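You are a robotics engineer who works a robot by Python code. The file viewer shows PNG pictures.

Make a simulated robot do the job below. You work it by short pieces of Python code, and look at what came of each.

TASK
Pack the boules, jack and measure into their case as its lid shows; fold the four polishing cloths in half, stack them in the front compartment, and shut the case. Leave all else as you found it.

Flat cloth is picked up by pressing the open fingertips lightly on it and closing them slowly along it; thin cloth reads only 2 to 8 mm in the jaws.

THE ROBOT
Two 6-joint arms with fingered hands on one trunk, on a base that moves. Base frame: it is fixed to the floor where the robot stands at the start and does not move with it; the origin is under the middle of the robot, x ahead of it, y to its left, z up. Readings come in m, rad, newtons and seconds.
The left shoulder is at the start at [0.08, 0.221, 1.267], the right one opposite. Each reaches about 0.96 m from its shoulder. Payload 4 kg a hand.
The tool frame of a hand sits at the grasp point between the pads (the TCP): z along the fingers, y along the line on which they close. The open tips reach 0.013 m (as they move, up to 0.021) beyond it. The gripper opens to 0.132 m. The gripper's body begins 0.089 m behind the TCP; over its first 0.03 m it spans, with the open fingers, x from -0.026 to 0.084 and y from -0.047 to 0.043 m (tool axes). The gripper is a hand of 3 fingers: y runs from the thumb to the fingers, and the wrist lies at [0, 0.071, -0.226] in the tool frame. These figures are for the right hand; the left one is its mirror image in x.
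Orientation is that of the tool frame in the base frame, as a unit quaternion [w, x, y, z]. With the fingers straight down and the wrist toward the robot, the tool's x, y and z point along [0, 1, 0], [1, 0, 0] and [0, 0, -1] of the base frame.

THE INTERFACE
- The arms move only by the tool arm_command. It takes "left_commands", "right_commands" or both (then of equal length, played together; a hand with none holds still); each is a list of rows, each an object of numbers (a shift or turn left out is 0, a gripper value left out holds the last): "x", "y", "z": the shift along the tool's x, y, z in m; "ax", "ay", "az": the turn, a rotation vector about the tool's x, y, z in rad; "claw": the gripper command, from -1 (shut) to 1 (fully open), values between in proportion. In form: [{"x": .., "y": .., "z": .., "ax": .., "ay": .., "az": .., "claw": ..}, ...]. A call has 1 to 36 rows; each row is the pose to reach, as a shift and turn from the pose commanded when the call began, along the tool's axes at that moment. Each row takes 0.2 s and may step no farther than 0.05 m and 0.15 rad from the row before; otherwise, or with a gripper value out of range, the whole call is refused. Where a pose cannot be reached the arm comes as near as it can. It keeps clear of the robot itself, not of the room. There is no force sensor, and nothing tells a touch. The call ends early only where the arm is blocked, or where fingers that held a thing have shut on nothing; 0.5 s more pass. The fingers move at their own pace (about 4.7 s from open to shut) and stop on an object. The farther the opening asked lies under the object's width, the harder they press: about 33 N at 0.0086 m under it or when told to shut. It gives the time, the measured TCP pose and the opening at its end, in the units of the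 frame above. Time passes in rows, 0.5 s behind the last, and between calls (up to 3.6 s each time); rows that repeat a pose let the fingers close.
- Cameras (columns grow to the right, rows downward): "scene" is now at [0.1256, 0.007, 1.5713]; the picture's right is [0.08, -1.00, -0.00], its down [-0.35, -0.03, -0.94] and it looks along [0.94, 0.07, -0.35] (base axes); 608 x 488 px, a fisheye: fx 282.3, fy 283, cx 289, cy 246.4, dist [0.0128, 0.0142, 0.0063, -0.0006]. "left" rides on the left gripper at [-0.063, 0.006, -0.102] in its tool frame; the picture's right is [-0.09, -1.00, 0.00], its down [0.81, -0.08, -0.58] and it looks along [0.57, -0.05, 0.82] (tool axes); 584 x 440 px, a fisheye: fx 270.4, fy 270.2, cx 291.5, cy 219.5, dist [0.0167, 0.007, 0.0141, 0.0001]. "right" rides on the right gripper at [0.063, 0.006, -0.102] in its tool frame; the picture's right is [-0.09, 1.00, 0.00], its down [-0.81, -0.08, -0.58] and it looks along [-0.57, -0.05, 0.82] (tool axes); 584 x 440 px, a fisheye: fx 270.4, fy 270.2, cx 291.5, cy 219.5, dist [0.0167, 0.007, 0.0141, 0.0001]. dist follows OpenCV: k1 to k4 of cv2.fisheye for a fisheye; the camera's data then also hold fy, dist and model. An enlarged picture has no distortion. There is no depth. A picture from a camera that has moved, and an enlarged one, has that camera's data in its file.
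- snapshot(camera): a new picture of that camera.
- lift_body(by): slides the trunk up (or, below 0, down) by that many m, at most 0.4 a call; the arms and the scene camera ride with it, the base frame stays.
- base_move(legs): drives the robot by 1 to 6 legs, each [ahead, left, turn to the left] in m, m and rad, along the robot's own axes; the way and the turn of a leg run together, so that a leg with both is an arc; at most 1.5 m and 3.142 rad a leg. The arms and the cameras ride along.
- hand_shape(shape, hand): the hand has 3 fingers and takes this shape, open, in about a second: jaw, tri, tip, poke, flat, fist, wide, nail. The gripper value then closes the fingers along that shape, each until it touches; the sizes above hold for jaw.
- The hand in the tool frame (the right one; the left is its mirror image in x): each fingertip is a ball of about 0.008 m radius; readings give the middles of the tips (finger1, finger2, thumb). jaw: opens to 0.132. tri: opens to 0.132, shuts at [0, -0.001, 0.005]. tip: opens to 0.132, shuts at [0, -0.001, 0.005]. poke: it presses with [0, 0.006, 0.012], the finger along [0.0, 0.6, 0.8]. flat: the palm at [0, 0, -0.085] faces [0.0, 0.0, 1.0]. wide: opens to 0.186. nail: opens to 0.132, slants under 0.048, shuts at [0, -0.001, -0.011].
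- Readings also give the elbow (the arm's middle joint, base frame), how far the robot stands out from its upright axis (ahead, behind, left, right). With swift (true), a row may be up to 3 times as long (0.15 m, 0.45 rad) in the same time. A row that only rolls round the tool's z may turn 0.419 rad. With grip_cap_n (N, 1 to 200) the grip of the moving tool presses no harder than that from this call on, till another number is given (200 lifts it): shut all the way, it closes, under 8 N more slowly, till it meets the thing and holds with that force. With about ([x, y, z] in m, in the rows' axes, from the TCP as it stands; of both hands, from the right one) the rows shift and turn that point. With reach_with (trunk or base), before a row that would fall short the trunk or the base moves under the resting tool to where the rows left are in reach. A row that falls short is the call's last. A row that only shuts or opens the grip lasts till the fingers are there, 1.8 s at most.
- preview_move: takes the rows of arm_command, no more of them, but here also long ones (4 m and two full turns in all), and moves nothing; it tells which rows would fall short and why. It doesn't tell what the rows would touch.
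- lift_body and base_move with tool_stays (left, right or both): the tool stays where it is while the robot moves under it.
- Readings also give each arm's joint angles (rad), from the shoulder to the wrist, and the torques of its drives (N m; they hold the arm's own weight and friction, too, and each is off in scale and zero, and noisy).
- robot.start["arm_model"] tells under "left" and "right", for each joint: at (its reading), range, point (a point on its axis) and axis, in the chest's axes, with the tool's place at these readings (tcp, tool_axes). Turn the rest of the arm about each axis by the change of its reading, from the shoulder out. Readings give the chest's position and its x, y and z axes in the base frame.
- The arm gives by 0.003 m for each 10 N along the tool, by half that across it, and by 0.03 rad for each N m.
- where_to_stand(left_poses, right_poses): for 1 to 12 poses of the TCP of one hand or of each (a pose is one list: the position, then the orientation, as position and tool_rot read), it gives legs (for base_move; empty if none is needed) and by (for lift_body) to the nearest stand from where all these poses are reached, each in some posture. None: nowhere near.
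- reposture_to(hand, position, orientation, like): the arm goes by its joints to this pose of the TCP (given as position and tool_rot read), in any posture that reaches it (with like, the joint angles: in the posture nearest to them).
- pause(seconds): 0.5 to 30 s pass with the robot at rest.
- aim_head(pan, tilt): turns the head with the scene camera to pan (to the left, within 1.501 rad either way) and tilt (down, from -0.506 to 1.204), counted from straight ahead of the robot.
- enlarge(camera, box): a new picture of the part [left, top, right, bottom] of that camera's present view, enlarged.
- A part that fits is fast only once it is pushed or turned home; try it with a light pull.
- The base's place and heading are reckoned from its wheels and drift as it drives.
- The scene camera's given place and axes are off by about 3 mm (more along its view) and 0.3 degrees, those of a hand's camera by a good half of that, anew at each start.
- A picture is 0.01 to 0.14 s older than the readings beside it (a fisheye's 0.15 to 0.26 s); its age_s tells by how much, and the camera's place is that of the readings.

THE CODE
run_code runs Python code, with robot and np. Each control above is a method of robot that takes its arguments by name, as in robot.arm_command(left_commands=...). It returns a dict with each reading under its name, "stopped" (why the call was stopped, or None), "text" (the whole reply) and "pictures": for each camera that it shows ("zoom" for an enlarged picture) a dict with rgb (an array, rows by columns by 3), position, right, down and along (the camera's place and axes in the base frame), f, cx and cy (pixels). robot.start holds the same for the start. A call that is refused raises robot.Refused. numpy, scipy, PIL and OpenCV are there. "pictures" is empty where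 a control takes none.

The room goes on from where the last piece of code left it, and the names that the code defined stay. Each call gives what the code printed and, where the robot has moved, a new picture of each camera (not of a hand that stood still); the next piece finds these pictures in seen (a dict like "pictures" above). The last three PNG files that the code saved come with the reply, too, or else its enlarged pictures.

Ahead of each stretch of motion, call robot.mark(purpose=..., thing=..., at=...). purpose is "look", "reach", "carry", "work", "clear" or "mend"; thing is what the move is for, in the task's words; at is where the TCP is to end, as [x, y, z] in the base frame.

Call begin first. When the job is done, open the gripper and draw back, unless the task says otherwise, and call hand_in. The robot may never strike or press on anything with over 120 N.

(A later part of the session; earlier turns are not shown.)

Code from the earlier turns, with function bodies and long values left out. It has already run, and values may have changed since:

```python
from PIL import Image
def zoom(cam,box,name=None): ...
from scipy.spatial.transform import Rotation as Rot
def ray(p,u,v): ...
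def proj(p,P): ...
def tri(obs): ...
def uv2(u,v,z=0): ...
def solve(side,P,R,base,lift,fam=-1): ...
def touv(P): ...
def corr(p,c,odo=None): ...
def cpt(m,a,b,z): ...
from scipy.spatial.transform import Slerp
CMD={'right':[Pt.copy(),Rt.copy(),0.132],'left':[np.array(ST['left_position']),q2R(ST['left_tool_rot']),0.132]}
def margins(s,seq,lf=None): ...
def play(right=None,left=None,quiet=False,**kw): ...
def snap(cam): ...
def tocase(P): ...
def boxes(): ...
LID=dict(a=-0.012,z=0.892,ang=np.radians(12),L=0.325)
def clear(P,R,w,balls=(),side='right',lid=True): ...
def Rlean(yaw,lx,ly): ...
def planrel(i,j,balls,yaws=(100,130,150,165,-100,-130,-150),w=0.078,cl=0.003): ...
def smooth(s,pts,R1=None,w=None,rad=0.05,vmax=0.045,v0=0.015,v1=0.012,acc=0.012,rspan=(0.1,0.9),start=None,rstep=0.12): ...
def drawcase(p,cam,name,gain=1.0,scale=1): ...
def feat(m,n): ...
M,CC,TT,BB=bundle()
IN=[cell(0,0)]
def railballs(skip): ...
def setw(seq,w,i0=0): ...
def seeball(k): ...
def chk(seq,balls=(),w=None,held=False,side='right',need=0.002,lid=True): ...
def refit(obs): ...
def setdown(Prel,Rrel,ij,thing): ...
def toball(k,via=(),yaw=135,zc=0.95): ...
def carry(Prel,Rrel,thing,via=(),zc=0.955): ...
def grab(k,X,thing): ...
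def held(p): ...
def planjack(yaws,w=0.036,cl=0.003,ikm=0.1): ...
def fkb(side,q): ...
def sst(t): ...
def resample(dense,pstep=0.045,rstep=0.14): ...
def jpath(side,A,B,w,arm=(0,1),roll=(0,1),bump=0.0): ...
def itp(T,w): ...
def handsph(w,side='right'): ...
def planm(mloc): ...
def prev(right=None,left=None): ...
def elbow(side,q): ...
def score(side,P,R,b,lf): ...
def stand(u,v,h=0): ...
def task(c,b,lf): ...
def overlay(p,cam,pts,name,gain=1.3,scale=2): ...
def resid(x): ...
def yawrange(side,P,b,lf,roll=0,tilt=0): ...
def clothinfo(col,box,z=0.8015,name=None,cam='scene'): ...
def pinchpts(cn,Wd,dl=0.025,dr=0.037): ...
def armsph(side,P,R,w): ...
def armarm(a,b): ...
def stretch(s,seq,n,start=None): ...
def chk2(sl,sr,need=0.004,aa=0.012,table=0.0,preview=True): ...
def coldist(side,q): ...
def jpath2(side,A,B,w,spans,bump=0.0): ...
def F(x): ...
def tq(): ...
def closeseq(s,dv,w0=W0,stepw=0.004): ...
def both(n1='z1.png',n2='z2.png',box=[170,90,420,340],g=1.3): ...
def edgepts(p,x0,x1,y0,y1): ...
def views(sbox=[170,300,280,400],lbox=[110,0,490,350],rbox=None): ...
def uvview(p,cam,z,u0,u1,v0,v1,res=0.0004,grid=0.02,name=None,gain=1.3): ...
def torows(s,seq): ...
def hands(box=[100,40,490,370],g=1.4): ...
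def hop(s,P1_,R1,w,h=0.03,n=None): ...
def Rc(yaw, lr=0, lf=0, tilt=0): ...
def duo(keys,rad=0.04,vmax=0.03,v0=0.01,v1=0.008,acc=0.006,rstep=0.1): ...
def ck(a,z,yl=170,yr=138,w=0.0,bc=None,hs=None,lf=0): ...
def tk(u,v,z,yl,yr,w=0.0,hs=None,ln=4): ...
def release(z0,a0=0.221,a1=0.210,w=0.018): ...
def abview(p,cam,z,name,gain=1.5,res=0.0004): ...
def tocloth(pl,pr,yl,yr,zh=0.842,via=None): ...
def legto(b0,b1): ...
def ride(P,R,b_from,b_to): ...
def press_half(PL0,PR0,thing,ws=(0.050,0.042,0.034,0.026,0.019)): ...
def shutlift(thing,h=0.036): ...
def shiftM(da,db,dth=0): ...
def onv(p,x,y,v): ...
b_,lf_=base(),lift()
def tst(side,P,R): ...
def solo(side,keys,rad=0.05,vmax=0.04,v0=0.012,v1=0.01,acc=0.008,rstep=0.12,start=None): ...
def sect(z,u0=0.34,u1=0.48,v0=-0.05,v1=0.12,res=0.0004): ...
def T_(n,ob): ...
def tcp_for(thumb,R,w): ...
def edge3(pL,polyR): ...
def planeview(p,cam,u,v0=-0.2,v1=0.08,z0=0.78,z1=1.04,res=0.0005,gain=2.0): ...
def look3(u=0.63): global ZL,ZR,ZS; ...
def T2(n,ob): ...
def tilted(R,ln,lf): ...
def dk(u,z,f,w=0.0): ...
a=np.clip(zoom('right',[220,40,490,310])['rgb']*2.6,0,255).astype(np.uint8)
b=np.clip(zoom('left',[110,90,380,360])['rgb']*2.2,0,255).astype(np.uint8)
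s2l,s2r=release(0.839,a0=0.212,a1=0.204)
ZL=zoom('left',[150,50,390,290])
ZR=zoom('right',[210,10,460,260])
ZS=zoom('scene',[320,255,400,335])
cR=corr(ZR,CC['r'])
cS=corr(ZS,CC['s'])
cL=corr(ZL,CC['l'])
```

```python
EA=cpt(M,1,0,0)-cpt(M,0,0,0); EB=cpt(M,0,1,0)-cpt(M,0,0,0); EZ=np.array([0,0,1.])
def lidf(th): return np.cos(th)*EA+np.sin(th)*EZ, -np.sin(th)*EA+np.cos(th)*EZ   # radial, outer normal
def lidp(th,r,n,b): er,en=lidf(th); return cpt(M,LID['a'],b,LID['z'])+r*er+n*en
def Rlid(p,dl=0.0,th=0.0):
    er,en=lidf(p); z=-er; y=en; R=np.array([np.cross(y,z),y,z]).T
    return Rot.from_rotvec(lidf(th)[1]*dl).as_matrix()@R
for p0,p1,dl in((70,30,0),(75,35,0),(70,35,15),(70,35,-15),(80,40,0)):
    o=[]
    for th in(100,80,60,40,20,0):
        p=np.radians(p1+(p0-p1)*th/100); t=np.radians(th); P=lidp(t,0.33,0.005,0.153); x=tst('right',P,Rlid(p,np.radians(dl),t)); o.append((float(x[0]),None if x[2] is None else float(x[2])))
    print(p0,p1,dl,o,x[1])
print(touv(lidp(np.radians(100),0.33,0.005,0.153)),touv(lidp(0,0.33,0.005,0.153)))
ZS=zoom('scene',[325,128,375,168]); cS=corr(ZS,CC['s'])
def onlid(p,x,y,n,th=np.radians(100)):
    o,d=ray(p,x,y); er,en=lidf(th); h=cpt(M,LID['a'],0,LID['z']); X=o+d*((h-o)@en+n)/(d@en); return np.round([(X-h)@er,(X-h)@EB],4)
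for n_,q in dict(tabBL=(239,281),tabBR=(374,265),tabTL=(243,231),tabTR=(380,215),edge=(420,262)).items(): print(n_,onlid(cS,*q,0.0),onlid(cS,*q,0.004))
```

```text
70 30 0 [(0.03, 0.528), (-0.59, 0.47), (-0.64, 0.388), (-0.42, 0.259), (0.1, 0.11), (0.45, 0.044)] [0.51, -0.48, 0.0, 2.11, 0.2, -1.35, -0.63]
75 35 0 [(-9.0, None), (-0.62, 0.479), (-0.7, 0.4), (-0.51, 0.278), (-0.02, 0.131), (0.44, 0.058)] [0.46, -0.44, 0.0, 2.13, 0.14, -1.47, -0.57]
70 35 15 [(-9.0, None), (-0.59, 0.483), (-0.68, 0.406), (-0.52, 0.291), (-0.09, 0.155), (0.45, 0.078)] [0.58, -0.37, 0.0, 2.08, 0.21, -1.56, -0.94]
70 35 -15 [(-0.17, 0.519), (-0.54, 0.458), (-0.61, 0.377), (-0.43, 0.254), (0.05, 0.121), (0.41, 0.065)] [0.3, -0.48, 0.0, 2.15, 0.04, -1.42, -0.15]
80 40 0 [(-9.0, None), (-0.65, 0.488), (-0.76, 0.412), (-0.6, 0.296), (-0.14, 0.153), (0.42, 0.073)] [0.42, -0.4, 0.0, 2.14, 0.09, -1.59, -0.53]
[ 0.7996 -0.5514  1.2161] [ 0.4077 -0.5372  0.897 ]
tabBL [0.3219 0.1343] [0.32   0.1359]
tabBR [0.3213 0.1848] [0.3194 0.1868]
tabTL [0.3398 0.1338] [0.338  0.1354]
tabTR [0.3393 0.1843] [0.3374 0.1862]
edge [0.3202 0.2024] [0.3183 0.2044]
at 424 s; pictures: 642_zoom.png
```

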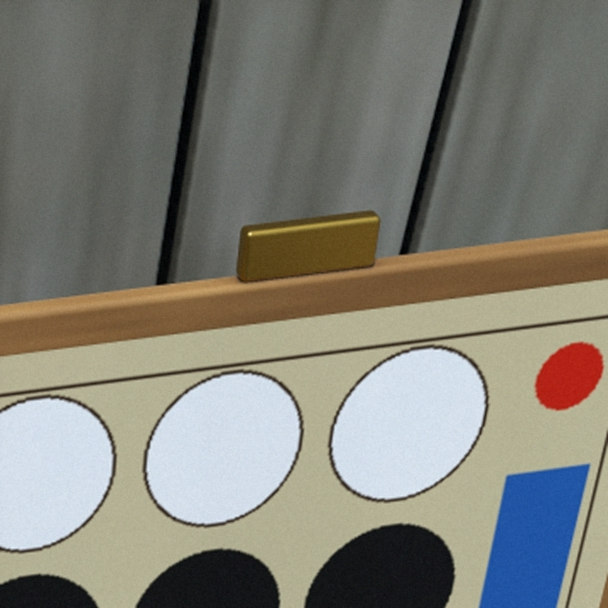

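```python
def Rlid2(th,phi,dl,fam):
    er,en=lidf(th); z=-er; y=en*fam; R=np.array([np.cross(y,z),y,z]).T
    R=Rot.from_rotvec(en*dl).as_matrix()@R               # swing within the lid's plane
    ax=R[:,0]; Rt=Rot.from_rotvec(ax*phi).as_matrix()@R   # tilt out of the lid's plane
    if (-Rt[:,2]@en)*phi<0: Rt=Rot.from_rotvec(-ax*phi).as_matrix()@R
    return Rt
print(touv(Rlid2(np.radians(90),0,np.radians(30),1)[:,2]))
res=[]; ths=(100,80,60,40,20,0)
for lf in(lf_,lf_+0.14):
 for fam in(1,-1):
  for d0,d1 in((0,0),(30,30),(45,30),(45,45),(60,45),(30,0),(-30,-30)):
   for f0,fm,f1 in((-30,0,30),(-35,-25,30),(-35,-30,15),(-15,0,30),(0,0,30)):
    ms=[];cs=[];q7=[]
    for th in ths:
        t=np.radians(th); phi=np.radians(np.interp(th,[0,55,100],[f1,fm,f0])); dl=np.radians(np.interp(th,[0,100],[d1,d0]))
        q,m=solve('right',lidp(t,0.33,0.005,0.158),Rlid2(t,phi,dl,fam),b_,lf)
        ms.append(m); cs.append(coldist('right',q) if q is not None else 0); q7.append(q[6] if q is not None else 9)
    sc=min(min(ms),(min(cs)-0.075)*5) if np.abs(np.diff(q7)).max()<2 else -5
    res.append((round(sc,2),round(lf,2),fam,d0,d1,f0,fm,f1,np.round(ms,2).tolist(),round(min(cs),3),np.round(q7,1).tolist()))
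res.sort(reverse=True)
for x in [x for x in res if x[1]<0.2][:7]+[x for x in res if x[1]>0.2][:5]: print(x)
```

```text
[ 0.018   0.4997 -0.866 ]
(np.float64(-0.26), np.float64(0.17), 1, -30, -30, -35, -30, 15, [-0.15, -0.26, -0.06, 0.13, 0.23, 0.53], np.float64(0.096), [-0.4, -0.4, -0.2, 0.1, 0.4, 0.5])
(np.float64(-0.29), np.float64(0.17), 1, -30, -30, -35, -25, 30, [-0.15, -0.29, -0.15, 0.04, 0.19, 0.43], np.float64(0.087), [-0.4, -0.5, -0.3, 0.1, 0.3, 0.3])
(np.float64(-0.31), np.float64(0.17), -1, 0, 0, -35, -30, 15, [0.04, 0.09, 0.25, 0.3, 0.57, 0.58], np.float64(0.012), [3.0, 2.9, 2.5, 1.5, 1.1, 0.8])
(np.float64(-0.32), np.float64(0.17), -1, 0, 0, 0, 0, 30, [0.03, 0.01, 0.07, 0.12, 0.33, 0.63], np.float64(0.011), [3.0, 3.0, 2.9, 2.6, 1.7, 1.1])
(np.float64(-0.32), np.float64(0.17), -1, 0, 0, -15, 0, 30, [0.02, 0.01, 0.08, 0.12, 0.33, 0.63], np.float64(0.011), [3.0, 3.0, 2.9, 2.6, 1.7, 1.1])
(np.float64(-0.32), np.float64(0.17), -1, 0, 0, -30, 0, 30, [0.03, 0.03, 0.09, 0.12, 0.33, 0.63], np.float64(0.011), [3.0, 3.0, 2.9, 2.6, 1.7, 1.1])
(np.float64(-0.34), np.float64(0.17), -1, 0, 0, -35, -25, 30, [0.04, 0.07, 0.23, 0.23, 0.43, 0.63], np.float64(0.007), [3.0, 2.9, 2.6, 1.9, 1.4, 1.1])
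(np.float64(0.01), np.float64(0.31), -1, 45, 45, -15, 0, 30, [0.01, 0.07, 0.43, 0.52, 0.28, 0.13], np.float64(0.206), [3.0, 2.9, 2.6, 2.1, 1.6, 0.8])
(np.float64(0.01), np.float64(0.31), -1, 45, 30, -15, 0, 30, [0.01, 0.07, 0.42, 0.65, 0.46, 0.3], np.float64(0.155), [3.0, 2.9, 2.6, 2.1, 1.5, 0.9])
(np.float64(0.0), np.float64(0.31), 1, -30, -30, -35, -30, 15, [0.09, 0.0, 0.32, 0.46, 0.65, 0.71], np.float64(0.101), [-0.2, -0.2, 0.0, 0.3, 0.6, 0.7])
(np.float64(-0.01), np.float64(0.31), -1, 30, 30, -15, 0, 30, [-0.01, 0.06, 0.4, 0.73, 0.52, 0.3], np.float64(0.143), [3.0, 2.9, 2.6, 2.1, 1.5, 0.9])
(np.float64(-0.03), np.float64(0.31), 1, -30, -30, -35, -25, 30, [0.09, -0.03, 0.21, 0.44, 0.58, 0.73], np.float64(0.095), [-0.2, -0.2, -0.0, 0.3, 0.4, 0.4])
at 424 s; pictures: none, as the robot has not moved
```

```python
def Rl3(thd,x,fam):
    d0,d1,f0,fm,f1,r0,r1=x
    return Rlid2(np.radians(thd),np.radians(np.interp(thd,[0,55,100],[f1,fm,f0])),np.radians(np.interp(thd,[0,100],[d1,d0])),fam)@Rot.from_rotvec([0,0,np.radians(np.interp(thd,[0,100],[r1,r0]))]).as_matrix()
def ev(x,fam,lf):
    ms=[];cs=[];q7=[]
    for th in ths:
        q,m=solve('right',lidp(np.radians(th),0.33,0.005,0.158),Rl3(th,x,fam),b_,lf)
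        if q is None: return -5,None
        ms.append(m); cs.append(coldist('right',q)); q7.append(q[6])
    if np.abs(np.diff(q7)).max()>1.5: return -4,None
    return min(min(ms),(min(cs)-0.075)*5,0.2)-0.0006*(abs(x[0])+abs(x[1])+abs(x[2])+abs(x[3])+abs(x[4]-20)+2*abs(x[5])+2*abs(x[6])),(np.round(ms,2).tolist(),round(float(min(cs)),3),np.round(q7,1).tolist())
rng=np.random.default_rng(0); lo=np.array([-45,-45,-50,-50,5,-20,-12]); hi=np.array([45,45,20,30,45,20,12])
import time; t0=time.time()
for lf in(lf_,lf_+0.14):
  for fam in(1,-1):
    for sgn in(1,-1):
        best=(-9,None,None)
        for i in range(260):
            x=lo+(hi-lo)*rng.random(7) if i<80 or best[1] is None else np.clip(best[1]+rng.normal(size=7)*(hi-lo)*0.1*(rng.random(7)<0.5),lo,hi)
            x[1]=abs(x[1])*sgn; s,info_=ev(x,fam,lf)
            if s>best[0]: best=(s,x,info_)
        print(round(lf,2),fam,sgn,round(best[0],2),np.round(best[1]),best[2],round(time.time()-t0))
```

```text
0.17 1 1 -0.17 [ 45.  30. -50. -50.  21.  20.   0.] ([-0.0, -0.04, 0.08, -0.01, 0.07, 0.46], 0.108, [0.5, 0.3, -0.1, -0.6, -1.1, -1.4]) 0
0.17 1 -1 0.06 [-45. -44. -50. -47.  20. -20.  -0.] ([0.2, 0.21, 0.33, 0.29, 0.35, 0.53], 0.126, [-0.8, -0.6, -0.2, 0.3, 0.7, 0.9]) 1
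0.17 -1 1 0.14 [ -4.  36.   1.  -2.  30. -20.  -0.] ([0.38, 0.21, 0.27, 0.31, 0.53, 0.27], 0.12, [2.6, 2.8, 2.7, 2.3, 1.8, 1.4]) 2
0.17 -1 -1 -0.09 [  0. -32. -37. -32.  26.  -9.   4.] ([0.22, 0.3, 0.24, 0.26, 0.2, 0.55], 0.072, [2.8, 2.7, 2.3, 0.8, -0.6, -0.7]) 2
0.31 1 1 0.03 [ 34.  19. -50. -50.  18.  -2.  -0.] ([0.13, 0.13, 0.43, 0.49, 0.63, 0.88], 0.107, [-0.1, -0.2, -0.6, -1.0, -1.4, -1.5]) 3
0.31 1 -1 0.1 [-32. -38. -50. -37.  21.   1.   1.] ([0.2, 0.22, 0.51, 0.51, 0.69, 0.74], 0.116, [-0.3, -0.2, 0.1, 0.5, 0.8, 0.9]) 3
0.31 -1 1 0.16 [ 4. 25. -2. -4. 23. -9. -2.] ([0.24, 0.21, 0.52, 0.62, 0.6, 0.23], 0.114, [2.8, 2.8, 2.5, 1.8, 1.3, 0.7]) 4
0.31 -1 -1 0.1 [ 41.  -0. -15. -50.  17. -13. -12.] ([0.31, 0.51, 0.61, 0.56, 0.45, 0.34], 0.116, [2.7, 2.5, 1.3, 1.0, 0.7, 0.3]) 4
at 424 s; pictures: none, as the robot has not moved
```

```python
XL=np.array([0,34,0,0,30,-17,0.]); print(ev(XL,-1,lf_))
T0=np.radians(100); PRE=(lidp(T0,0.385,0.006,0.160),Rl3(100,XL,-1)); print(touv(PRE[0]),tst('right',*PRE))
for f0 in(-10,-20):
    x=XL.copy(); x[2]=f0; print(f0,ev(x,-1,lf_),tst('right',lidp(T0,0.375,0.0,0.160),Rl3(100,x,-1)))
```

```text
(np.float64(0.10940500418827633), ([0.31, 0.16, 0.22, 0.31, 0.55, 0.3], 0.117, [2.7, 2.8, 2.8, 2.4, 1.8, 1.4]))
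[ 0.8099 -0.5588  1.2701] (-9, None, None)
-10 (np.float64(0.11526820167334326), ([0.3, 0.17, 0.23, 0.31, 0.55, 0.3], 0.117, [2.7, 2.8, 2.8, 2.4, 1.8, 1.4])) (np.float64(0.29), [0.11, 1.19, 0.0, 0.95, 0.32, -1.51, 2.71], np.float64(0.52))
-20 (np.float64(0.1261990354172242), ([0.32, 0.18, 0.24, 0.31, 0.55, 0.3], 0.117, [2.7, 2.8, 2.8, 2.4, 1.8, 1.4])) (np.float64(0.3), [0.12, 1.05, 0.0, 1.2, 0.36, -1.45, 2.7], np.float64(0.503))
at 424 s; pictures: none, as the robot has not moved
```

```python
XL=np.array([0,34,-20,0,30,-17,0.]); LID['L']=0.345
PRE=(lidp(T0,0.378,0.003,0.160),Rl3(100,XL,-1))
A=(cpt(M,0.235,0.222,0.965),Rc(128,8,-4))
d0=[(CMD['right'][0]+(A[0]-CMD['right'][0])*t,Slerp([0,1],Rot.from_matrix([CMD['right'][1],A[1]]))(t).as_matrix(),0.04) for t in np.linspace(0,1,12)]
B=(cpt(M,0.01,0.165,1.275),Rc(192,0,-22)); print(tst('right',*B))
d1=jpath2('right',A,B,0.04,{1:(0.15,1.0),3:(0.35,1.0)})
d2=[(B[0]+(PRE[0]-B[0])*t,Slerp([0,1],Rot.from_matrix([B[1],PRE[1]]))(t).as_matrix(),0.04) for t in np.linspace(0,1,12)]
sr=resample(d0+d1[1:],pstep=0.03,rstep=0.145)+resample(d2,pstep=0.02,rstep=0.08)
LREST=(uv2(0.46,-0.02,0.98),Rc(192,-8,0),0.05)
sl=solo('left',[(cpt(M,0.23,0.06,0.965),Rc(171,-8,0),0.05),LREST],vmax=0.04,acc=0.008)
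print(len(sr),len(sl)); print(np.round([tocase(x[0]) for x in sr[::3]],3)); print([tst('right',*x[:2])[1][6] for x in sr[::3]]); print(np.round(margins('right',sr),2)); print(min(tst('right',*x[:2])[2] for x in sr))
chk2(sl,sr,need=0.008,preview=False)
```

```text
(np.float64(0.21), [0.19, 0.77, 0.0, 1.78, 0.43, -1.53, 2.79], np.float64(0.452))
45 15
[[ 0.229  0.22   0.943]
 [ 0.209  0.196  0.972]
 [ 0.172  0.172  0.99 ]
 [ 0.134  0.165  1.02 ]
 [ 0.094  0.176  1.065]
 [ 0.059  0.2    1.121]
 [ 0.033  0.23   1.175]
 [ 0.016  0.26   1.219]
 [ 0.007  0.283  1.251]
 [ 0.002  0.292  1.27 ]
 [-0.     0.284  1.279]
 [ 0.     0.258  1.28 ]
 [ 0.004  0.217  1.278]
 [ 0.01   0.165  1.275]
 [-0.045  0.162  1.268]]
[-2.75, -2.37, -1.95, -1.52, -1.1, -0.67, -0.24, 0.19, 0.62, 1.05, 1.49, 1.93, 2.36, 2.79, 2.74]
[0.25 0.35 0.49 0.58 0.58 0.57 0.57 0.57 0.56 0.56 0.56 0.55 0.55 0.55 0.55 0.54 0.54 0.54 0.53 0.53 0.53 0.53 0.52 0.52 0.52 0.51 0.51 0.51 0.51 0.5  0.5
 0.5  0.5  0.49 0.49 0.49 0.49 0.48 0.36 0.21 0.23 0.24 0.26 0.28 0.3 ]
0.239
rows 45  min clearance 0.0527 (row 0.0)  ik margin 0.18
rows 45  min clearance 0.0186 (row 44.0)  ik margin 0.21
arm-arm 0.046 (row 0) lowest 0.9144
at 424 s; pictures: none, as the robot has not moved
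```

```python
print(np.round([clear(*x,IN,'right').min() for x in sr[::2]],3))
assert min(clear(*x,IN,'right').min() for x in sr[:38])>0.03
k=21; assert prev(right=sr[:k],left=sl)
robot.mark(purpose="reach", thing="case lid", at=PRE[0].tolist())
r=play(right=sr[:k],left=sl)
assert prev(right=sr[k:])
r=play(right=sr[k:])
ZR=zoom('right',[150,100,430,380]); Image.fromarray(np.clip(ZR['rgb']*1.4,0,255).astype(np.uint8)).save('z1.png')
ZS2=zoom('scene',[315,105,385,175]); Image.fromarray(np.clip(ZS2['rgb']*1.2,0,255).astype(np.uint8)).save('z2.png')
ZS3=zoom('scene',[300,220,425,335]); Image.fromarray(np.clip(ZS3['rgb']*1.1,0,255).astype(np.uint8)).save('z3.png')
```

```text
[0.063 0.089 0.095 0.098 0.108 0.129 0.117 0.101 0.091 0.081 0.072 0.065 0.06  0.056 0.056 0.058 0.06  0.062 0.064 0.066 0.052 0.032 0.019]
right t 429.3 pos [0.7973, -0.5198, 1.2066] err mm [0.3 1.5 0.9] ang [-0.002  0.003 -0.003] w 0.0395 q [0.265, 0.328, 0.0, 1.965, 0.138, -1.484, 0.042] chest z 1.4367
left t 429.3 pos [0.4572, 0.0579, 0.9805] err mm [0.2 1.7 0.5] ang [ 0.005  0.003 -0.001] w 0.0487 q [0.012, -0.29, 0.0, 2.389, -0.106, -1.421, -2.773] chest z 1.4367
right t 434.9 pos [0.8871, -0.416, 1.2651] err mm [0.2 2.  1.4] ang [ 0.001  0.005 -0.002] w 0.0395 q [0.124, 1.065, 0.0, 1.199, 0.358, -1.459, 2.705] chest z 1.4367
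at 435 s; pictures: scene, right, left, z1.png, z2.png, z3.png
```

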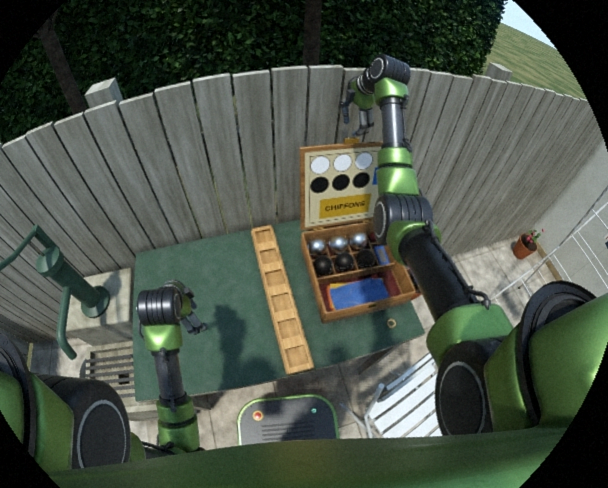

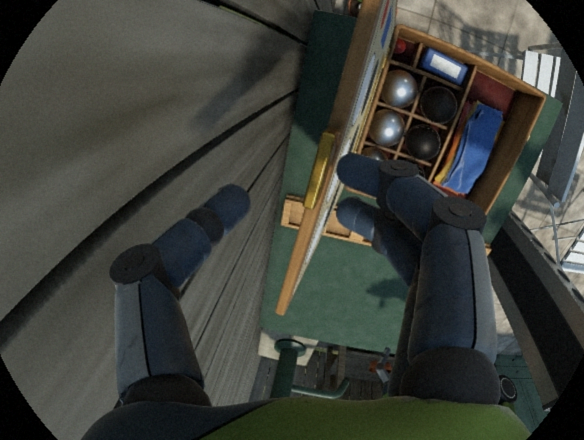

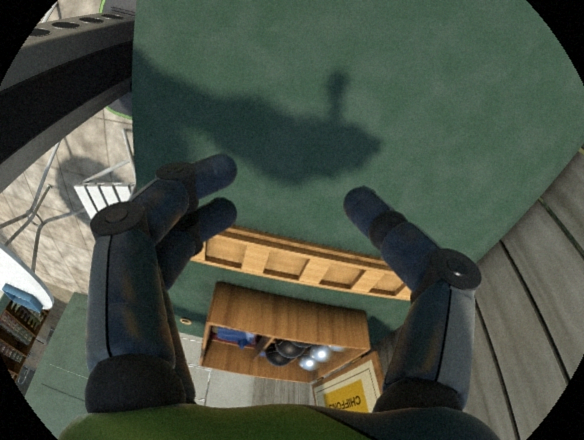

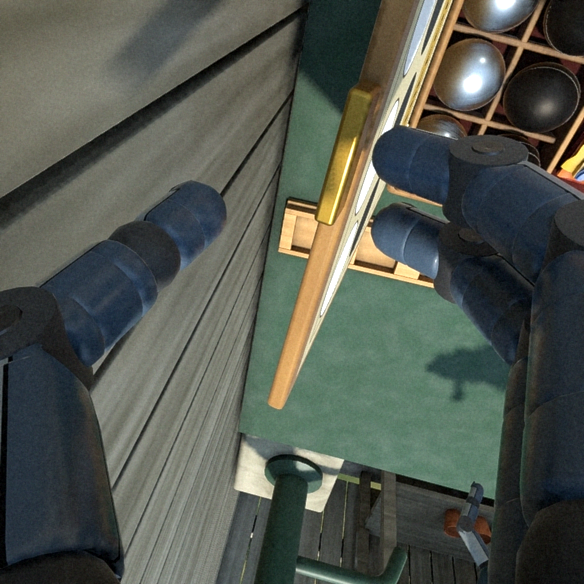

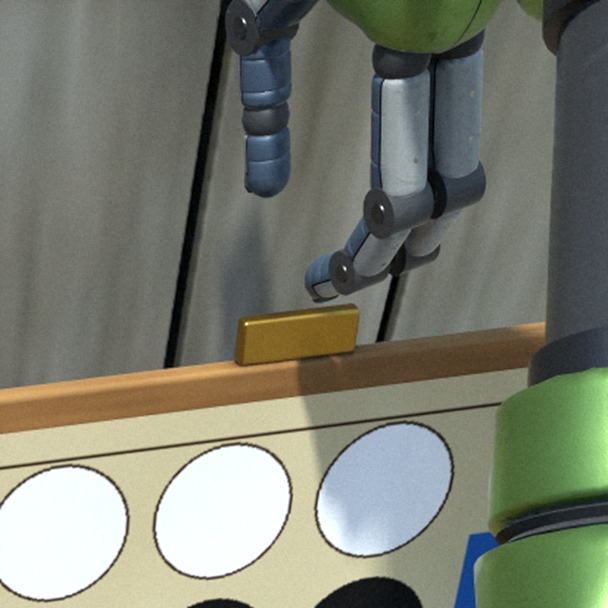

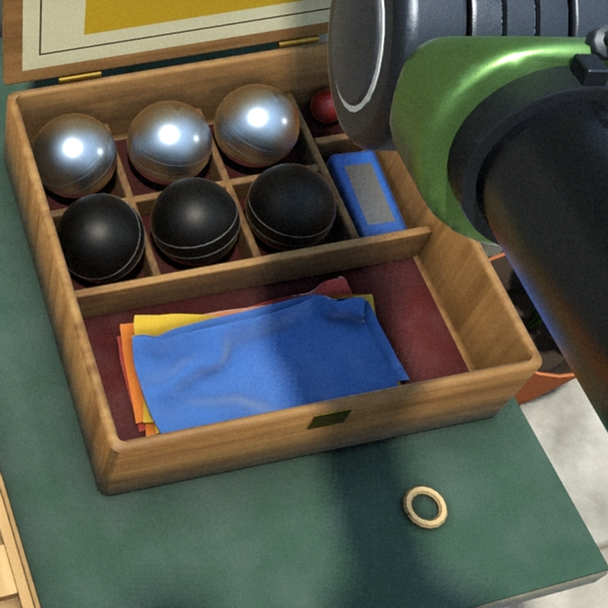

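```python
cR=corr(ZR,CC['r']); cS=corr(ZS2,CC['s']); h0=cpt(M,LID['a'],0,LID['z']); er,en=lidf(T0)
for n,ob in dict(TFL=[(cR,331,222),(cS,241,321)],TFR=[(cR,370,95),(cS,358,310)],TBL=[(cR,317,220),(cS,238,317)],TBR=[(cR,351,90),(cS,355,305)],baseR=[(cR,380,91),(cS,354,352)]).items():
    X,e=tri(ob); print(n,np.round(tocase(X),4),'r,n',np.round([(X-h0)@er,(X-h0)@en],4),e)
ZRa=zoom('right',[340,0,440,180]); Image.fromarray(np.clip(ZRa['rgb']*1.6,0,255).astype(np.uint8)).save('z1.png')
ZSa=zoom('scene',[295,205,335,245]); Image.fromarray(np.clip(ZSa['rgb']*1.4,0,255).astype(np.uint8)).save('z2.png')
ZLa=zoom('left',[285,325,385,425]); Image.fromarray(np.clip(ZLa['rgb']*1.6,0,255).astype(np.uint8)).save('z3.png')
for p,c,nm in((ZRa,'r','right'),(ZSa,'s','scene'),(ZLa,'l','left')):
    q=corr(p,CC[c]); print(nm,[np.round(proj(q,cpt(M,LID['a'],b,LID['z']))).tolist() for b in(0,0.04,0.08,0.22,0.26,0.306)])
```

```text
TFL [-0.072   0.1351  1.2259] r,n [0.339  0.0001] [0.0007, 0.0007]
TFR [-0.071   0.1829  1.2258] r,n [ 0.3388 -0.0009] [0.0007, 0.0007]
TBL [-0.0766  0.1348  1.2253] r,n [0.3393 0.0047] [0.0001, 0.0001]
TBR [-0.0765  0.1833  1.2249] r,n [0.3388 0.0048] [0.0014, 0.0014]
baseR [-0.0668  0.1821  1.2101] r,n [ 0.3227 -0.0022] [0.0019, 0.0019]
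right [[122.0, 603.0], [137.0, 562.0], [153.0, 517.0], [223.0, 321.0], [249.0, 250.0], [282.0, 157.0]]
scene [[194.0, 354.0], [281.0, 339.0], [366.0, 325.0], [661.0, 276.0], [743.0, 262.0], [837.0, 246.0]]
left [[430.0, 142.0], [385.0, 169.0], [345.0, 193.0], [231.0, 262.0], [204.0, 278.0], [176.0, 295.0]]
at 435 s; pictures: z1.png, z2.png, z3.png
```

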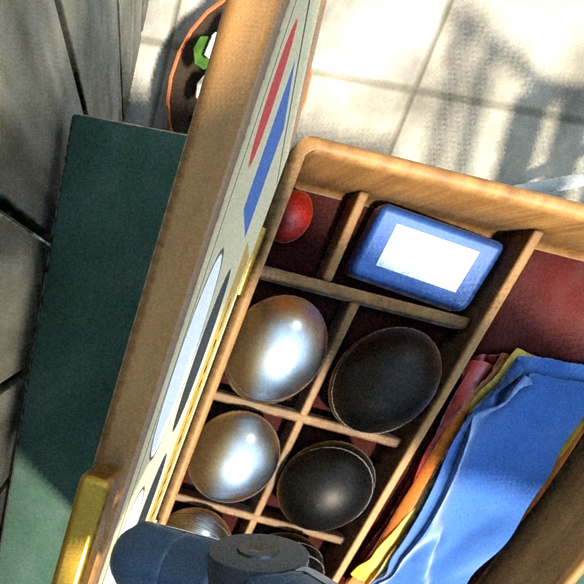

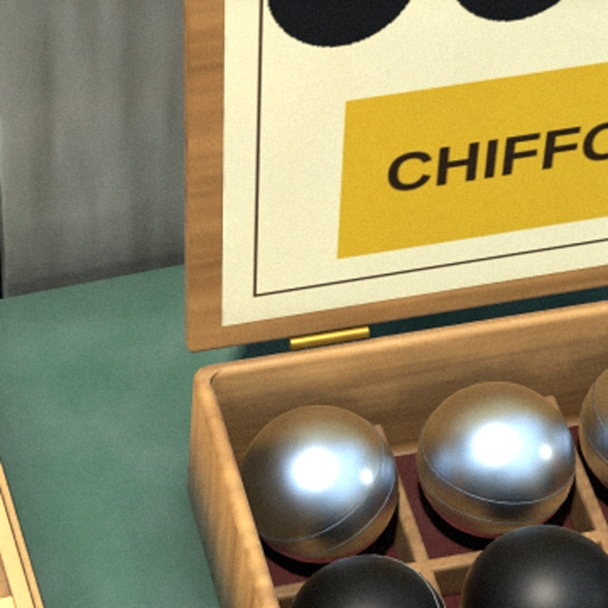

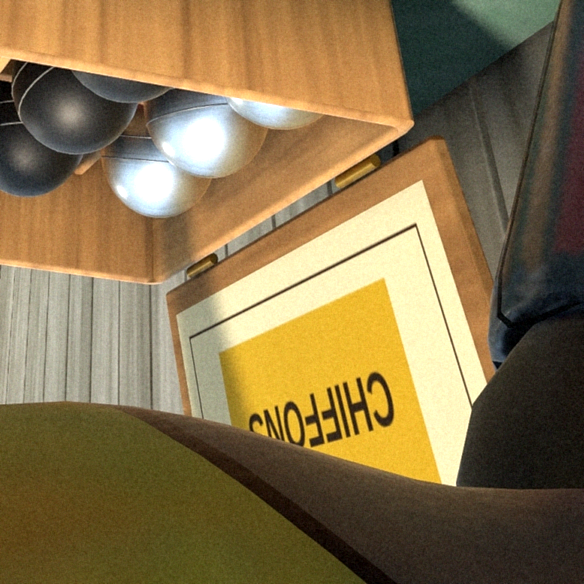

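```python
qS=corr(ZSa,CC['s']); qL=corr(ZLa,CC['l']); qR=corr(ZRa,CC['r']); H=[]
for ob in([(qS,290,344),(qL,378,161)],[(qS,369,331),(qL,338,183)],[(qR,240,287),(qL,215,258)],[(qR,262,232),(qL,189,274)],[(qS,187,351),(qL,440,138)]):
    X,e=tri(ob); print(np.round(tocase(X),4),e); H.append(tocase(X))
print(M['D'],M['tw'],M['zr'],boxes()[:6].round(4))
X,e=tri([(qS,330,337),(qL,358,172)]); print(np.round(tocase(X),4),e)
```

```text
[-0.013   0.0448  0.8871] [0.0001, 0.0001]
[-0.0117  0.0817  0.8875] [0.0009, 0.0009]
[-0.0107  0.2401  0.8861] [0.0014, 0.0014]
[-0.0082  0.2709  0.8882] [0.0004, 0.0004]
[-0.017  -0.0024  0.8901] [0.0004, 0.0004]
0.3056518587321642 0.005832396968042594 0.8873157009776168 [[-0.008   0.     -0.008   0.3143  0.7     0.8873]
 [ 0.3057  0.3137 -0.008   0.3143  0.7     0.8873]
 [-0.008   0.3137 -0.008   0.      0.7     0.8873]
 [-0.008   0.3137  0.3063  0.3143  0.7     0.8873]
 [ 0.      0.3057  0.      0.3063  0.7     0.8066]
 [ 0.      0.1657  0.0777  0.0848  0.7     0.8295]]
[-0.0128  0.0636  0.887 ] [0.0005, 0.0005]
at 435 s; pictures: none, as the robot has not moved
```

```python
LID.update(a=-0.012,z=0.887,ang=np.radians(9.4),L=0.345)
XL=np.array([0,28,-20,0,30,-17,0.]); WL=0.021
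def lidcoords(X,ps):
    er,en=lidf(ps); h=cpt(M,LID['a'],0,LID['z']); return np.stack([(X-h)@er,(X-h)@en,(X-h)@EB],-1)
def liddist(X,ps):
    Q=lidcoords(X,ps); d=[]
    for lo,hi in(([0,-0.006,-0.008],[0.3275,0.006,0.314]),([0.32,-0.003,0.135],[0.344,0.003,0.183])):
        q=np.maximum(np.array(lo)-Q,Q-np.array(hi)); d.append(np.linalg.norm(np.maximum(q,0),axis=1)+np.minimum(q.max(1),0))
    return np.minimum(*d)
def cage(psd,w=WL):
    ps=np.radians(psd); R=Rl3(psd,XL,-1); S=handsph(w); fing=S[:,1]>0; er,en=lidf(ps)
    F=np.array([[x,w/2+0.008,0.005] for x in(0.012,-0.012)])@R.T
    rin=np.interp(psd,[0,12,35,60,101],[0.3365,0.3365,0.331,0.329,0.325])      # radius of the inner finger ball
    r=rin-(F@er).min(); b=0.159-0.5*(F@EB).mean()
    ns=np.arange(-0.012,0.012,0.0002); best=[]
    for n in ns:
        d=liddist(lidp(ps,r,n,b)+S[:,:3]@R.T,ps)-S[:,3]; best.append((min(d[fing].min(),d[~fing].min()),n,d[fing].min(),d[~fing].min()))
    g,n,df,dt=max(best); return lidp(ps,r,n,b),R,g
for psd in(100.4,90,70,55,40,25,12,5,1):
    P,R,g=cage(psd); B=P+np.array([[0.012,WL/2+0.008,0.005],[-0.012,WL/2+0.008,0.005],[0,-WL/2-0.008,0.004]])@R.T
    print(psd,round(g,4),np.round(lidcoords(B,np.radians(psd)),3).tolist(),round(clear(P,R,WL,IN,'right',lid=False).min(),4),tst('right',P,R)[0::2])
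```

```text
100.4 0.0022 [[0.327, -0.016, 0.173], [0.325, -0.023, 0.15], [0.339, 0.013, 0.151]] 0.318 (np.float64(0.31), np.float64(0.488))
90 0.003 [[0.327, -0.017, 0.173], [0.326, -0.023, 0.15], [0.337, 0.014, 0.152]] 0.3179 (np.float64(0.23), np.float64(0.451))
70 0.0042 [[0.328, -0.018, 0.172], [0.331, -0.023, 0.149], [0.336, 0.015, 0.154]] 0.3042 (np.float64(0.18), np.float64(0.357))
55 0.0043 [[0.329, -0.018, 0.171], [0.335, -0.022, 0.148], [0.334, 0.016, 0.154]] 0.2693 (np.float64(0.26), np.float64(0.256))
40 0.0041 [[0.331, -0.018, 0.171], [0.338, -0.021, 0.148], [0.331, 0.017, 0.154]] 0.195 (np.float64(0.26), np.float64(0.156))
25 0.0043 [[0.333, -0.017, 0.171], [0.342, -0.019, 0.149], [0.33, 0.018, 0.154]] 0.1166 (np.float64(0.42), np.float64(0.1))
12 0.0046 [[0.337, -0.016, 0.171], [0.347, -0.016, 0.149], [0.33, 0.018, 0.153]] 0.0468 (np.float64(0.5), np.float64(0.097))
5 0.004 [[0.336, -0.015, 0.171], [0.347, -0.015, 0.149], [0.328, 0.018, 0.152]] 0.0097 (np.float64(0.42), np.float64(0.107))
1 0.0037 [[0.336, -0.015, 0.171], [0.348, -0.015, 0.15], [0.327, 0.018, 0.152]] 0.0031 (np.float64(0.37), np.float64(0.116))
at 435 s; pictures: none, as the robot has not moved
```

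```python
P,R,g=cage(100.4)
s1=solo('right',[(P+lidf(T0)[0]*0.02,R,0.036),(P,R,0.036)],vmax=0.012,v0=0.006,v1=0.004,acc=0.003,rad=0.01)+[(P,R,WL)]
print(np.round([ (liddist(a+handsph(w)[:,:3]@b.T,np.radians(100.4))-handsph(w)[:,3]).min() for a,b,w in s1],4))
s2=[(*cage(a)[:2],WL) for a in(99.5,98,96,93.3,90,86.7,83.8,81.5,80)]
assert prev(right=s1+s2)
robot.mark(purpose="reach", thing="case lid", at=P.tolist())
r=play(right=s1,grip_cap_n=30); tq()
robot.mark(purpose="work", thing="case lid", at=cage(1)[0].tolist())
r=play(right=s2); tq()
Image.fromarray(np.clip(zoom('right',[190,90,410,310])['rgb']*1.5,0,255).astype(np.uint8)).save('z1.png')
drawcase(zoom('scene',[285,120,425,335]),'s','z2.png',gain=1.1)
```

```text
[0.0182 0.0136 0.0116 0.0113 0.0091 0.009  0.0022]
right t 437.9 pos [0.8737, -0.4143, 1.2205] err mm [0.5 1.7 1.2] ang [-0.     0.003 -0.001] w 0.0201 q [0.122, 0.962, 0.0, 1.272, 0.358, -1.44, 2.698] chest z 1.4367
torques L [0.06, 2.96, 0.17, 7.02, -0.04, 0.51, 0.06] R [1.98, 23.01, 1.51, 7.72, 0.55, 0.37, 0.12]
tips L [[-0.0116, 0.0326, 0.0062], [0.0123, 0.0331, 0.0063], [0.0, -0.034, 0.0035]] R [[0.0114, 0.0183, 0.0059], [-0.0116, 0.018, 0.0049], [-0.0007, -0.0202, 0.0043]]
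right t 440.4 pos [0.7558, -0.4307, 1.2183] err mm [-0.1  1.6  0.7] ang [-0.001  0.004 -0.002] w 0.0198 q [0.234, 0.599, 0.0, 1.916, 0.504, -1.52, 2.819] chest z 1.4367
torques L [0.09, 3.28, 0.21, 7.08, -0.06, 0.51, 0.05] R [2.27, 17.5, 1.53, 6.66, 0.64, 0.4, 0.19]
tips L [[-0.0116, 0.0326, 0.0062], [0.0123, 0.0331, 0.0063], [0.0, -0.034, 0.0035]] R [[0.0118, 0.0193, 0.007], [-0.0116, 0.018, 0.0049], [-0.0007, -0.0202, 0.0043]]
at 440 s; pictures: scene, right, z1.png, z2.png
```

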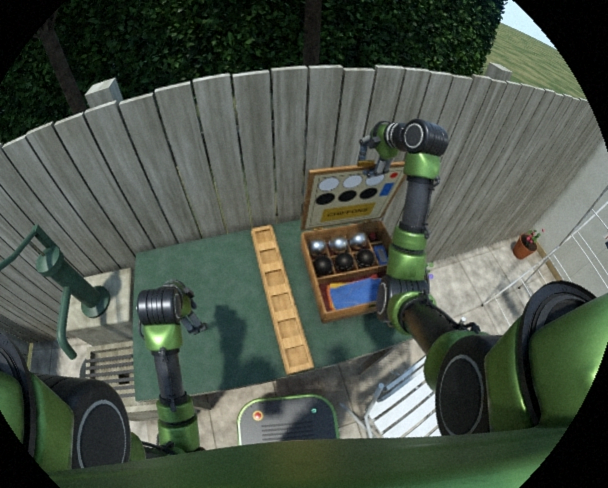

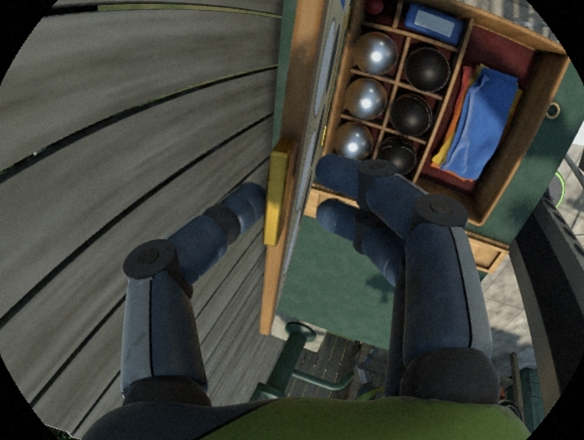

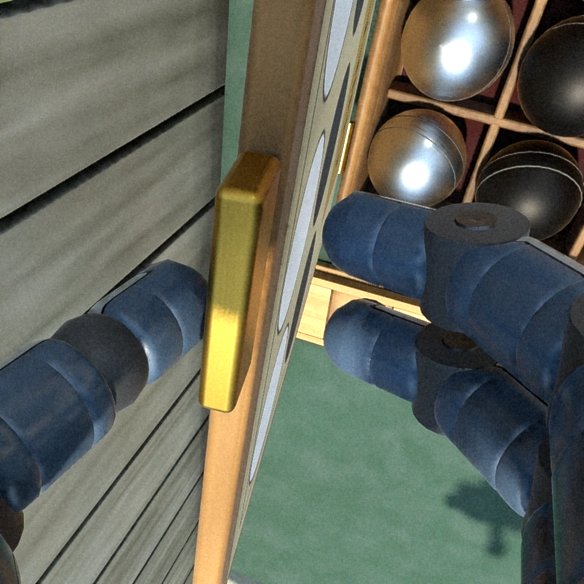

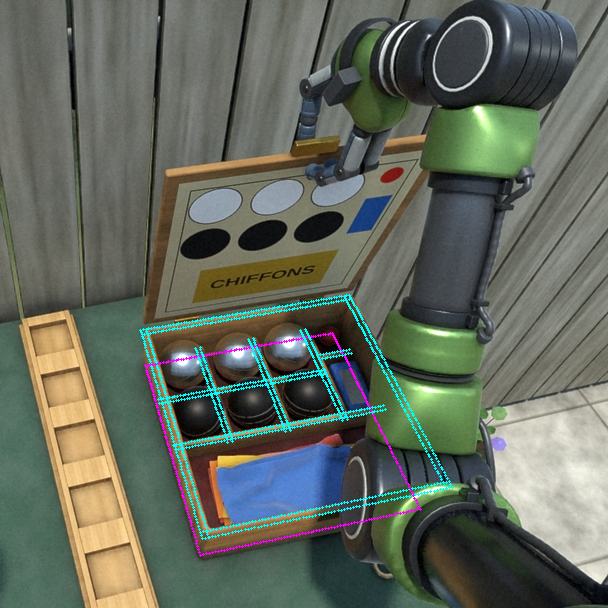

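```python
angs=[79,77.3,75,72,68.7,65.3,61.9,58.5,55,51.5,48,44.5,41,37.5,34,30.5,27,23.7,20.6,17.7,15.2,13,11.2,10]
s3=[(*cage(a)[:2],WL) for a in angs]
chk(s3,IN,side='right',need=0.004,lid=False); assert prev(right=s3); print(min(armarm(tuple(CMD['left']),x) for x in s3))
r=play(right=s3); tq()
ZR=zoom('right',[190,90,410,310]); Image.fromarray(np.clip(ZR['rgb']*1.7,0,255).astype(np.uint8)).save('z1.png')
ZS=zoom('scene',[295,215,435,345]); Image.fromarray(np.clip(ZS['rgb']*1.1,0,255).astype(np.uint8)).save('z2.png')
ZL=zoom('left',[170,255,390,400]); Image.fromarray(np.clip(ZL['rgb']*1.3,0,255).astype(np.uint8)).save('z3.png')
```

```text
rows 24  min clearance 0.0358 (row 23.0)  ik margin 0.18
0.23122957344006362
right t 445.9 pos [0.4874, -0.4675, 0.9495] err mm [0.4 0.7 0.5] ang [-0.005  0.    -0.002] w 0.0194 q [0.976, -0.328, 0.0, 1.854, 1.682, -1.531, 1.569] chest z 1.4367
torques L [0.14, 3.23, 0.15, 7.06, -0.05, 0.49, 0.06] R [1.18, 3.26, 1.81, 8.68, 1.39, -0.18, 0.09]
tips L [[-0.0116, 0.0326, 0.0062], [0.0123, 0.0331, 0.0063], [0.0, -0.034, 0.0035]] R [[0.0121, 0.0183, 0.0057], [-0.0116, 0.018, 0.0049], [-0.0004, -0.0193, 0.0038]]
at 446 s; pictures: scene, right, z1.png, z2.png, z3.png
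```

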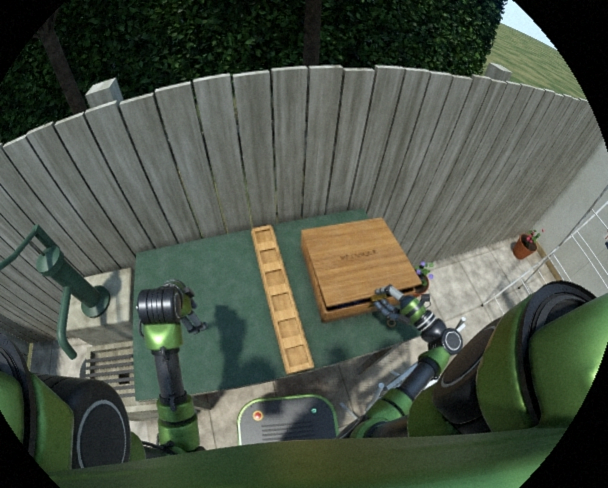

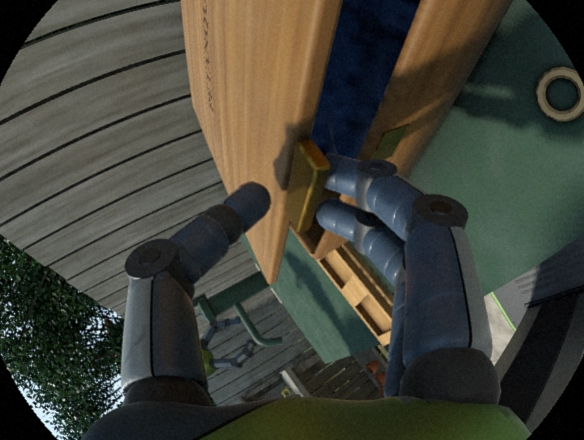

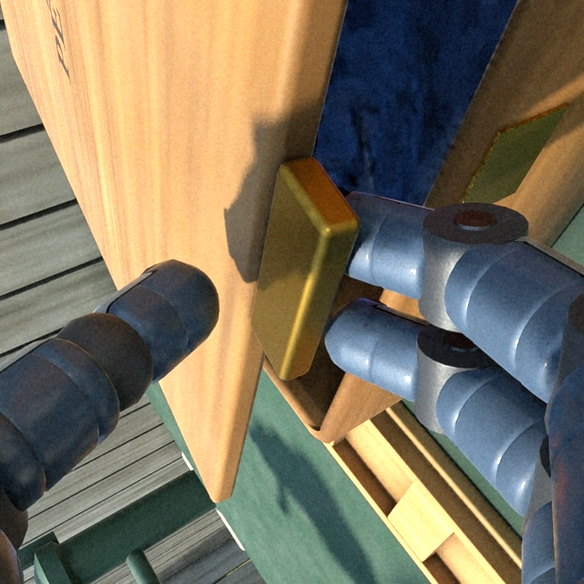

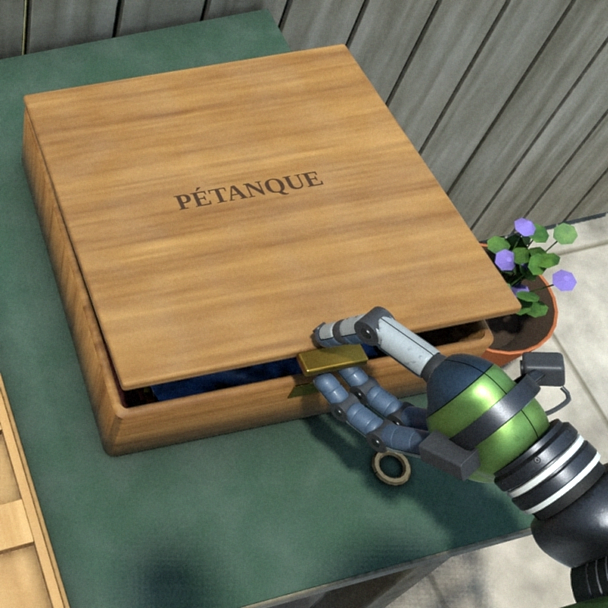

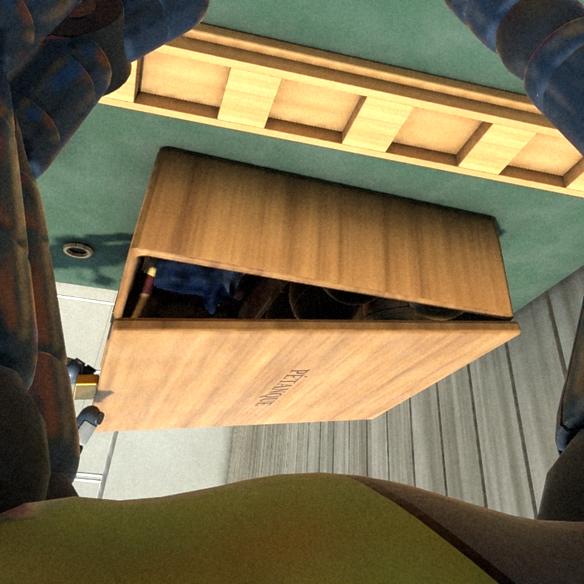

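```python
import inspect
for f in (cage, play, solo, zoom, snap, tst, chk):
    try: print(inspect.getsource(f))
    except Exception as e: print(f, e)
for a in (10,7,4,2,1,0,-0.5,-1):
    P,R,g=cage(a); print(a, np.round(P,4), np.round(tocase(M,P),4) if True else '', np.round(R[:,2],3), g)
```

```text
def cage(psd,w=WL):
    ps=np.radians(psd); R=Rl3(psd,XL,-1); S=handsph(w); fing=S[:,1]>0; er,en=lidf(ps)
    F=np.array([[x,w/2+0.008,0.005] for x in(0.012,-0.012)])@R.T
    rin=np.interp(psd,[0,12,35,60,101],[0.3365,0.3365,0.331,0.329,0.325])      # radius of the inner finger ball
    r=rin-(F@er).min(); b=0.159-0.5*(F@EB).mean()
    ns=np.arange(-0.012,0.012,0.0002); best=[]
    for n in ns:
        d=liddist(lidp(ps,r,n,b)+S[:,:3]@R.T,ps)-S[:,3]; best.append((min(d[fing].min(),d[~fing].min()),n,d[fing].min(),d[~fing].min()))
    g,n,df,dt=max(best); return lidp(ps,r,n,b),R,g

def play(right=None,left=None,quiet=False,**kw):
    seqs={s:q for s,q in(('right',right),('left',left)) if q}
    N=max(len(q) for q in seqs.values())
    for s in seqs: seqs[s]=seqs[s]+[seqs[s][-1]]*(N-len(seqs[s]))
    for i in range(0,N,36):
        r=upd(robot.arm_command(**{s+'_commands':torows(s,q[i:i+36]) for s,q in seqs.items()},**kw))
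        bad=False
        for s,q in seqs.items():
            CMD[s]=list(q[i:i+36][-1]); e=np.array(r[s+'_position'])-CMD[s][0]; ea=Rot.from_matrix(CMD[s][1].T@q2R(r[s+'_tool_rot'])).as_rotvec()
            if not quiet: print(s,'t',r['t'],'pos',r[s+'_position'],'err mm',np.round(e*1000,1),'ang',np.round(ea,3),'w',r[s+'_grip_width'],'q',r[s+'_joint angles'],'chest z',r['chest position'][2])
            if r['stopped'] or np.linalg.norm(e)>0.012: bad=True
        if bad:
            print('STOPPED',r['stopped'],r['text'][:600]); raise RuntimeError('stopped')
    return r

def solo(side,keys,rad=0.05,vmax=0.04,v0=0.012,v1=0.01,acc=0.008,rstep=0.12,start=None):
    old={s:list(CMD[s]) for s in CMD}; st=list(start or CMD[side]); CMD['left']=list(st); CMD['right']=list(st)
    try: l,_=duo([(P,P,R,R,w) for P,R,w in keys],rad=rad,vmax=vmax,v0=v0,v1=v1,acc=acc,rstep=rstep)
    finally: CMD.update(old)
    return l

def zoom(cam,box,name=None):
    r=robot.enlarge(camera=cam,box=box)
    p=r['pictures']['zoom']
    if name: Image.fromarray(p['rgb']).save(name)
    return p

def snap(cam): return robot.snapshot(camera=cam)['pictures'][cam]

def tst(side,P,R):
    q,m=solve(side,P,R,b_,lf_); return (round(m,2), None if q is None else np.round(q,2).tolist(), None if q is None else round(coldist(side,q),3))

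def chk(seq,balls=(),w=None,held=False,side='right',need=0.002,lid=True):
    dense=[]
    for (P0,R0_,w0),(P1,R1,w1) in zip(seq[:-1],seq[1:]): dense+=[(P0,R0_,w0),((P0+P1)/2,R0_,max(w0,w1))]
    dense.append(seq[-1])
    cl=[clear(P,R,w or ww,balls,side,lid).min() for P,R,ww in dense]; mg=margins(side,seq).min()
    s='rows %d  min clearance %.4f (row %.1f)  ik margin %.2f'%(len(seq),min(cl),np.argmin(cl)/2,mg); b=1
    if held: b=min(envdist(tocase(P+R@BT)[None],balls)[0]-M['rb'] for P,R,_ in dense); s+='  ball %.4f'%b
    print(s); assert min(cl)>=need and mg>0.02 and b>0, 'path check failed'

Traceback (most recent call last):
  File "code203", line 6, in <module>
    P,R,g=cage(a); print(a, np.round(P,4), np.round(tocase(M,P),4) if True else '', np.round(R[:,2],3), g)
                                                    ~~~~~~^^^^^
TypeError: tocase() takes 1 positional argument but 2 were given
at 446 s; pictures: none, as the robot has not moved
```

```python
for a in (10,7,4,2,1,0,-0.5,-1):
    P,R,g=cage(a); print(a, np.round(P,4), np.round(tocase(P),4), 'z',np.round([R[:,2]@EA,R[:,2]@EB,R[2,2]],3),'y',np.round([R[:,1]@EA,R[:,1]@EB,R[2,1]],3), round(g,4), tst('right',P,R))
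print(CMD)
z1=zoom('left',[170,255,390,400],'a1.png'); z2=zoom('scene',[295,215,435,345],'a2.png'); Image.fromarray(snap('right')['rgb']).save('a3.png')
```

```text
10 [ 0.487  -0.4682  0.949 ] [0.3214 0.1581 0.949 ] z [-0.738 -0.387 -0.552] y [ 0.515  0.204 -0.832] 0.0044 (np.float64(0.47), [0.97, -0.33, 0.0, 1.85, 1.69, -1.53, 1.56], np.float64(0.099))
7 [ 0.4846 -0.4684  0.9317] [0.3238 0.158  0.9317] z [-0.747 -0.394 -0.536] y [ 0.494  0.212 -0.843] 0.0042 (np.float64(0.44), [0.98, -0.31, 0.0, 1.77, 1.71, -1.57, 1.49], np.float64(0.103))
4 [ 0.4832 -0.4686  0.9142] [0.3253 0.158  0.9142] z [-0.754 -0.4   -0.521] y [ 0.472  0.222 -0.854] 0.004 (np.float64(0.41), [0.99, -0.3, 0.0, 1.7, 1.72, -1.6, 1.42], np.float64(0.109))
2 [ 0.4827 -0.4686  0.9024] [0.3257 0.1579 0.9024] z [-0.76  -0.403 -0.51 ] y [ 0.457  0.228 -0.86 ] 0.0039 (np.float64(0.39), [1.0, -0.28, 0.0, 1.64, 1.73, -1.62, 1.37], np.float64(0.114))
1 [ 0.4826 -0.4686  0.8965] [0.3258 0.1579 0.8965] z [-0.762 -0.405 -0.505] y [ 0.449  0.231 -0.863] 0.0037 (np.float64(0.37), [1.0, -0.28, 0.0, 1.61, 1.73, -1.63, 1.35], np.float64(0.116))
0 [ 0.4826 -0.4685  0.8908] [0.3258 0.1578 0.8908] z [-0.765 -0.407 -0.5  ] y [ 0.441  0.235 -0.866] 0.0037 (np.float64(0.37), [1.0, -0.27, 0.0, 1.58, 1.73, -1.64, 1.32], np.float64(0.119))
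-0.5 [ 0.4826 -0.4685  0.8879] [0.3258 0.1578 0.8879] z [-0.769 -0.407 -0.493] y [ 0.434  0.235 -0.87 ] 0.0037 (np.float64(0.36), [1.0, -0.26, 0.0, 1.57, 1.74, -1.65, 1.31], np.float64(0.12))
-1 [ 0.4826 -0.4685  0.8849] [0.3258 0.1578 0.8849] z [-0.773 -0.407 -0.487] y [ 0.426  0.235 -0.874] 0.0037 (np.float64(0.35), [1.0, -0.26, 0.0, 1.55, 1.75, -1.66, 1.29], np.float64(0.122))
{'right': [array([ 0.487 , -0.4682,  0.949 ]), array([[ 0.5474, -0.4848,  0.6821],
       [-0.8354, -0.2686,  0.4796],
       [-0.0493, -0.8324, -0.552 ]]), 0.021], 'left': [array([0.457 , 0.0562, 0.98  ]), array([[ 0.3649, -0.9308,  0.023 ],
       [-0.921 , -0.3645, -0.1373],
       [ 0.1361,  0.0289, -0.9903]]), 0.05]}
at 446 s; pictures: a1.png, a2.png, a3.png
```

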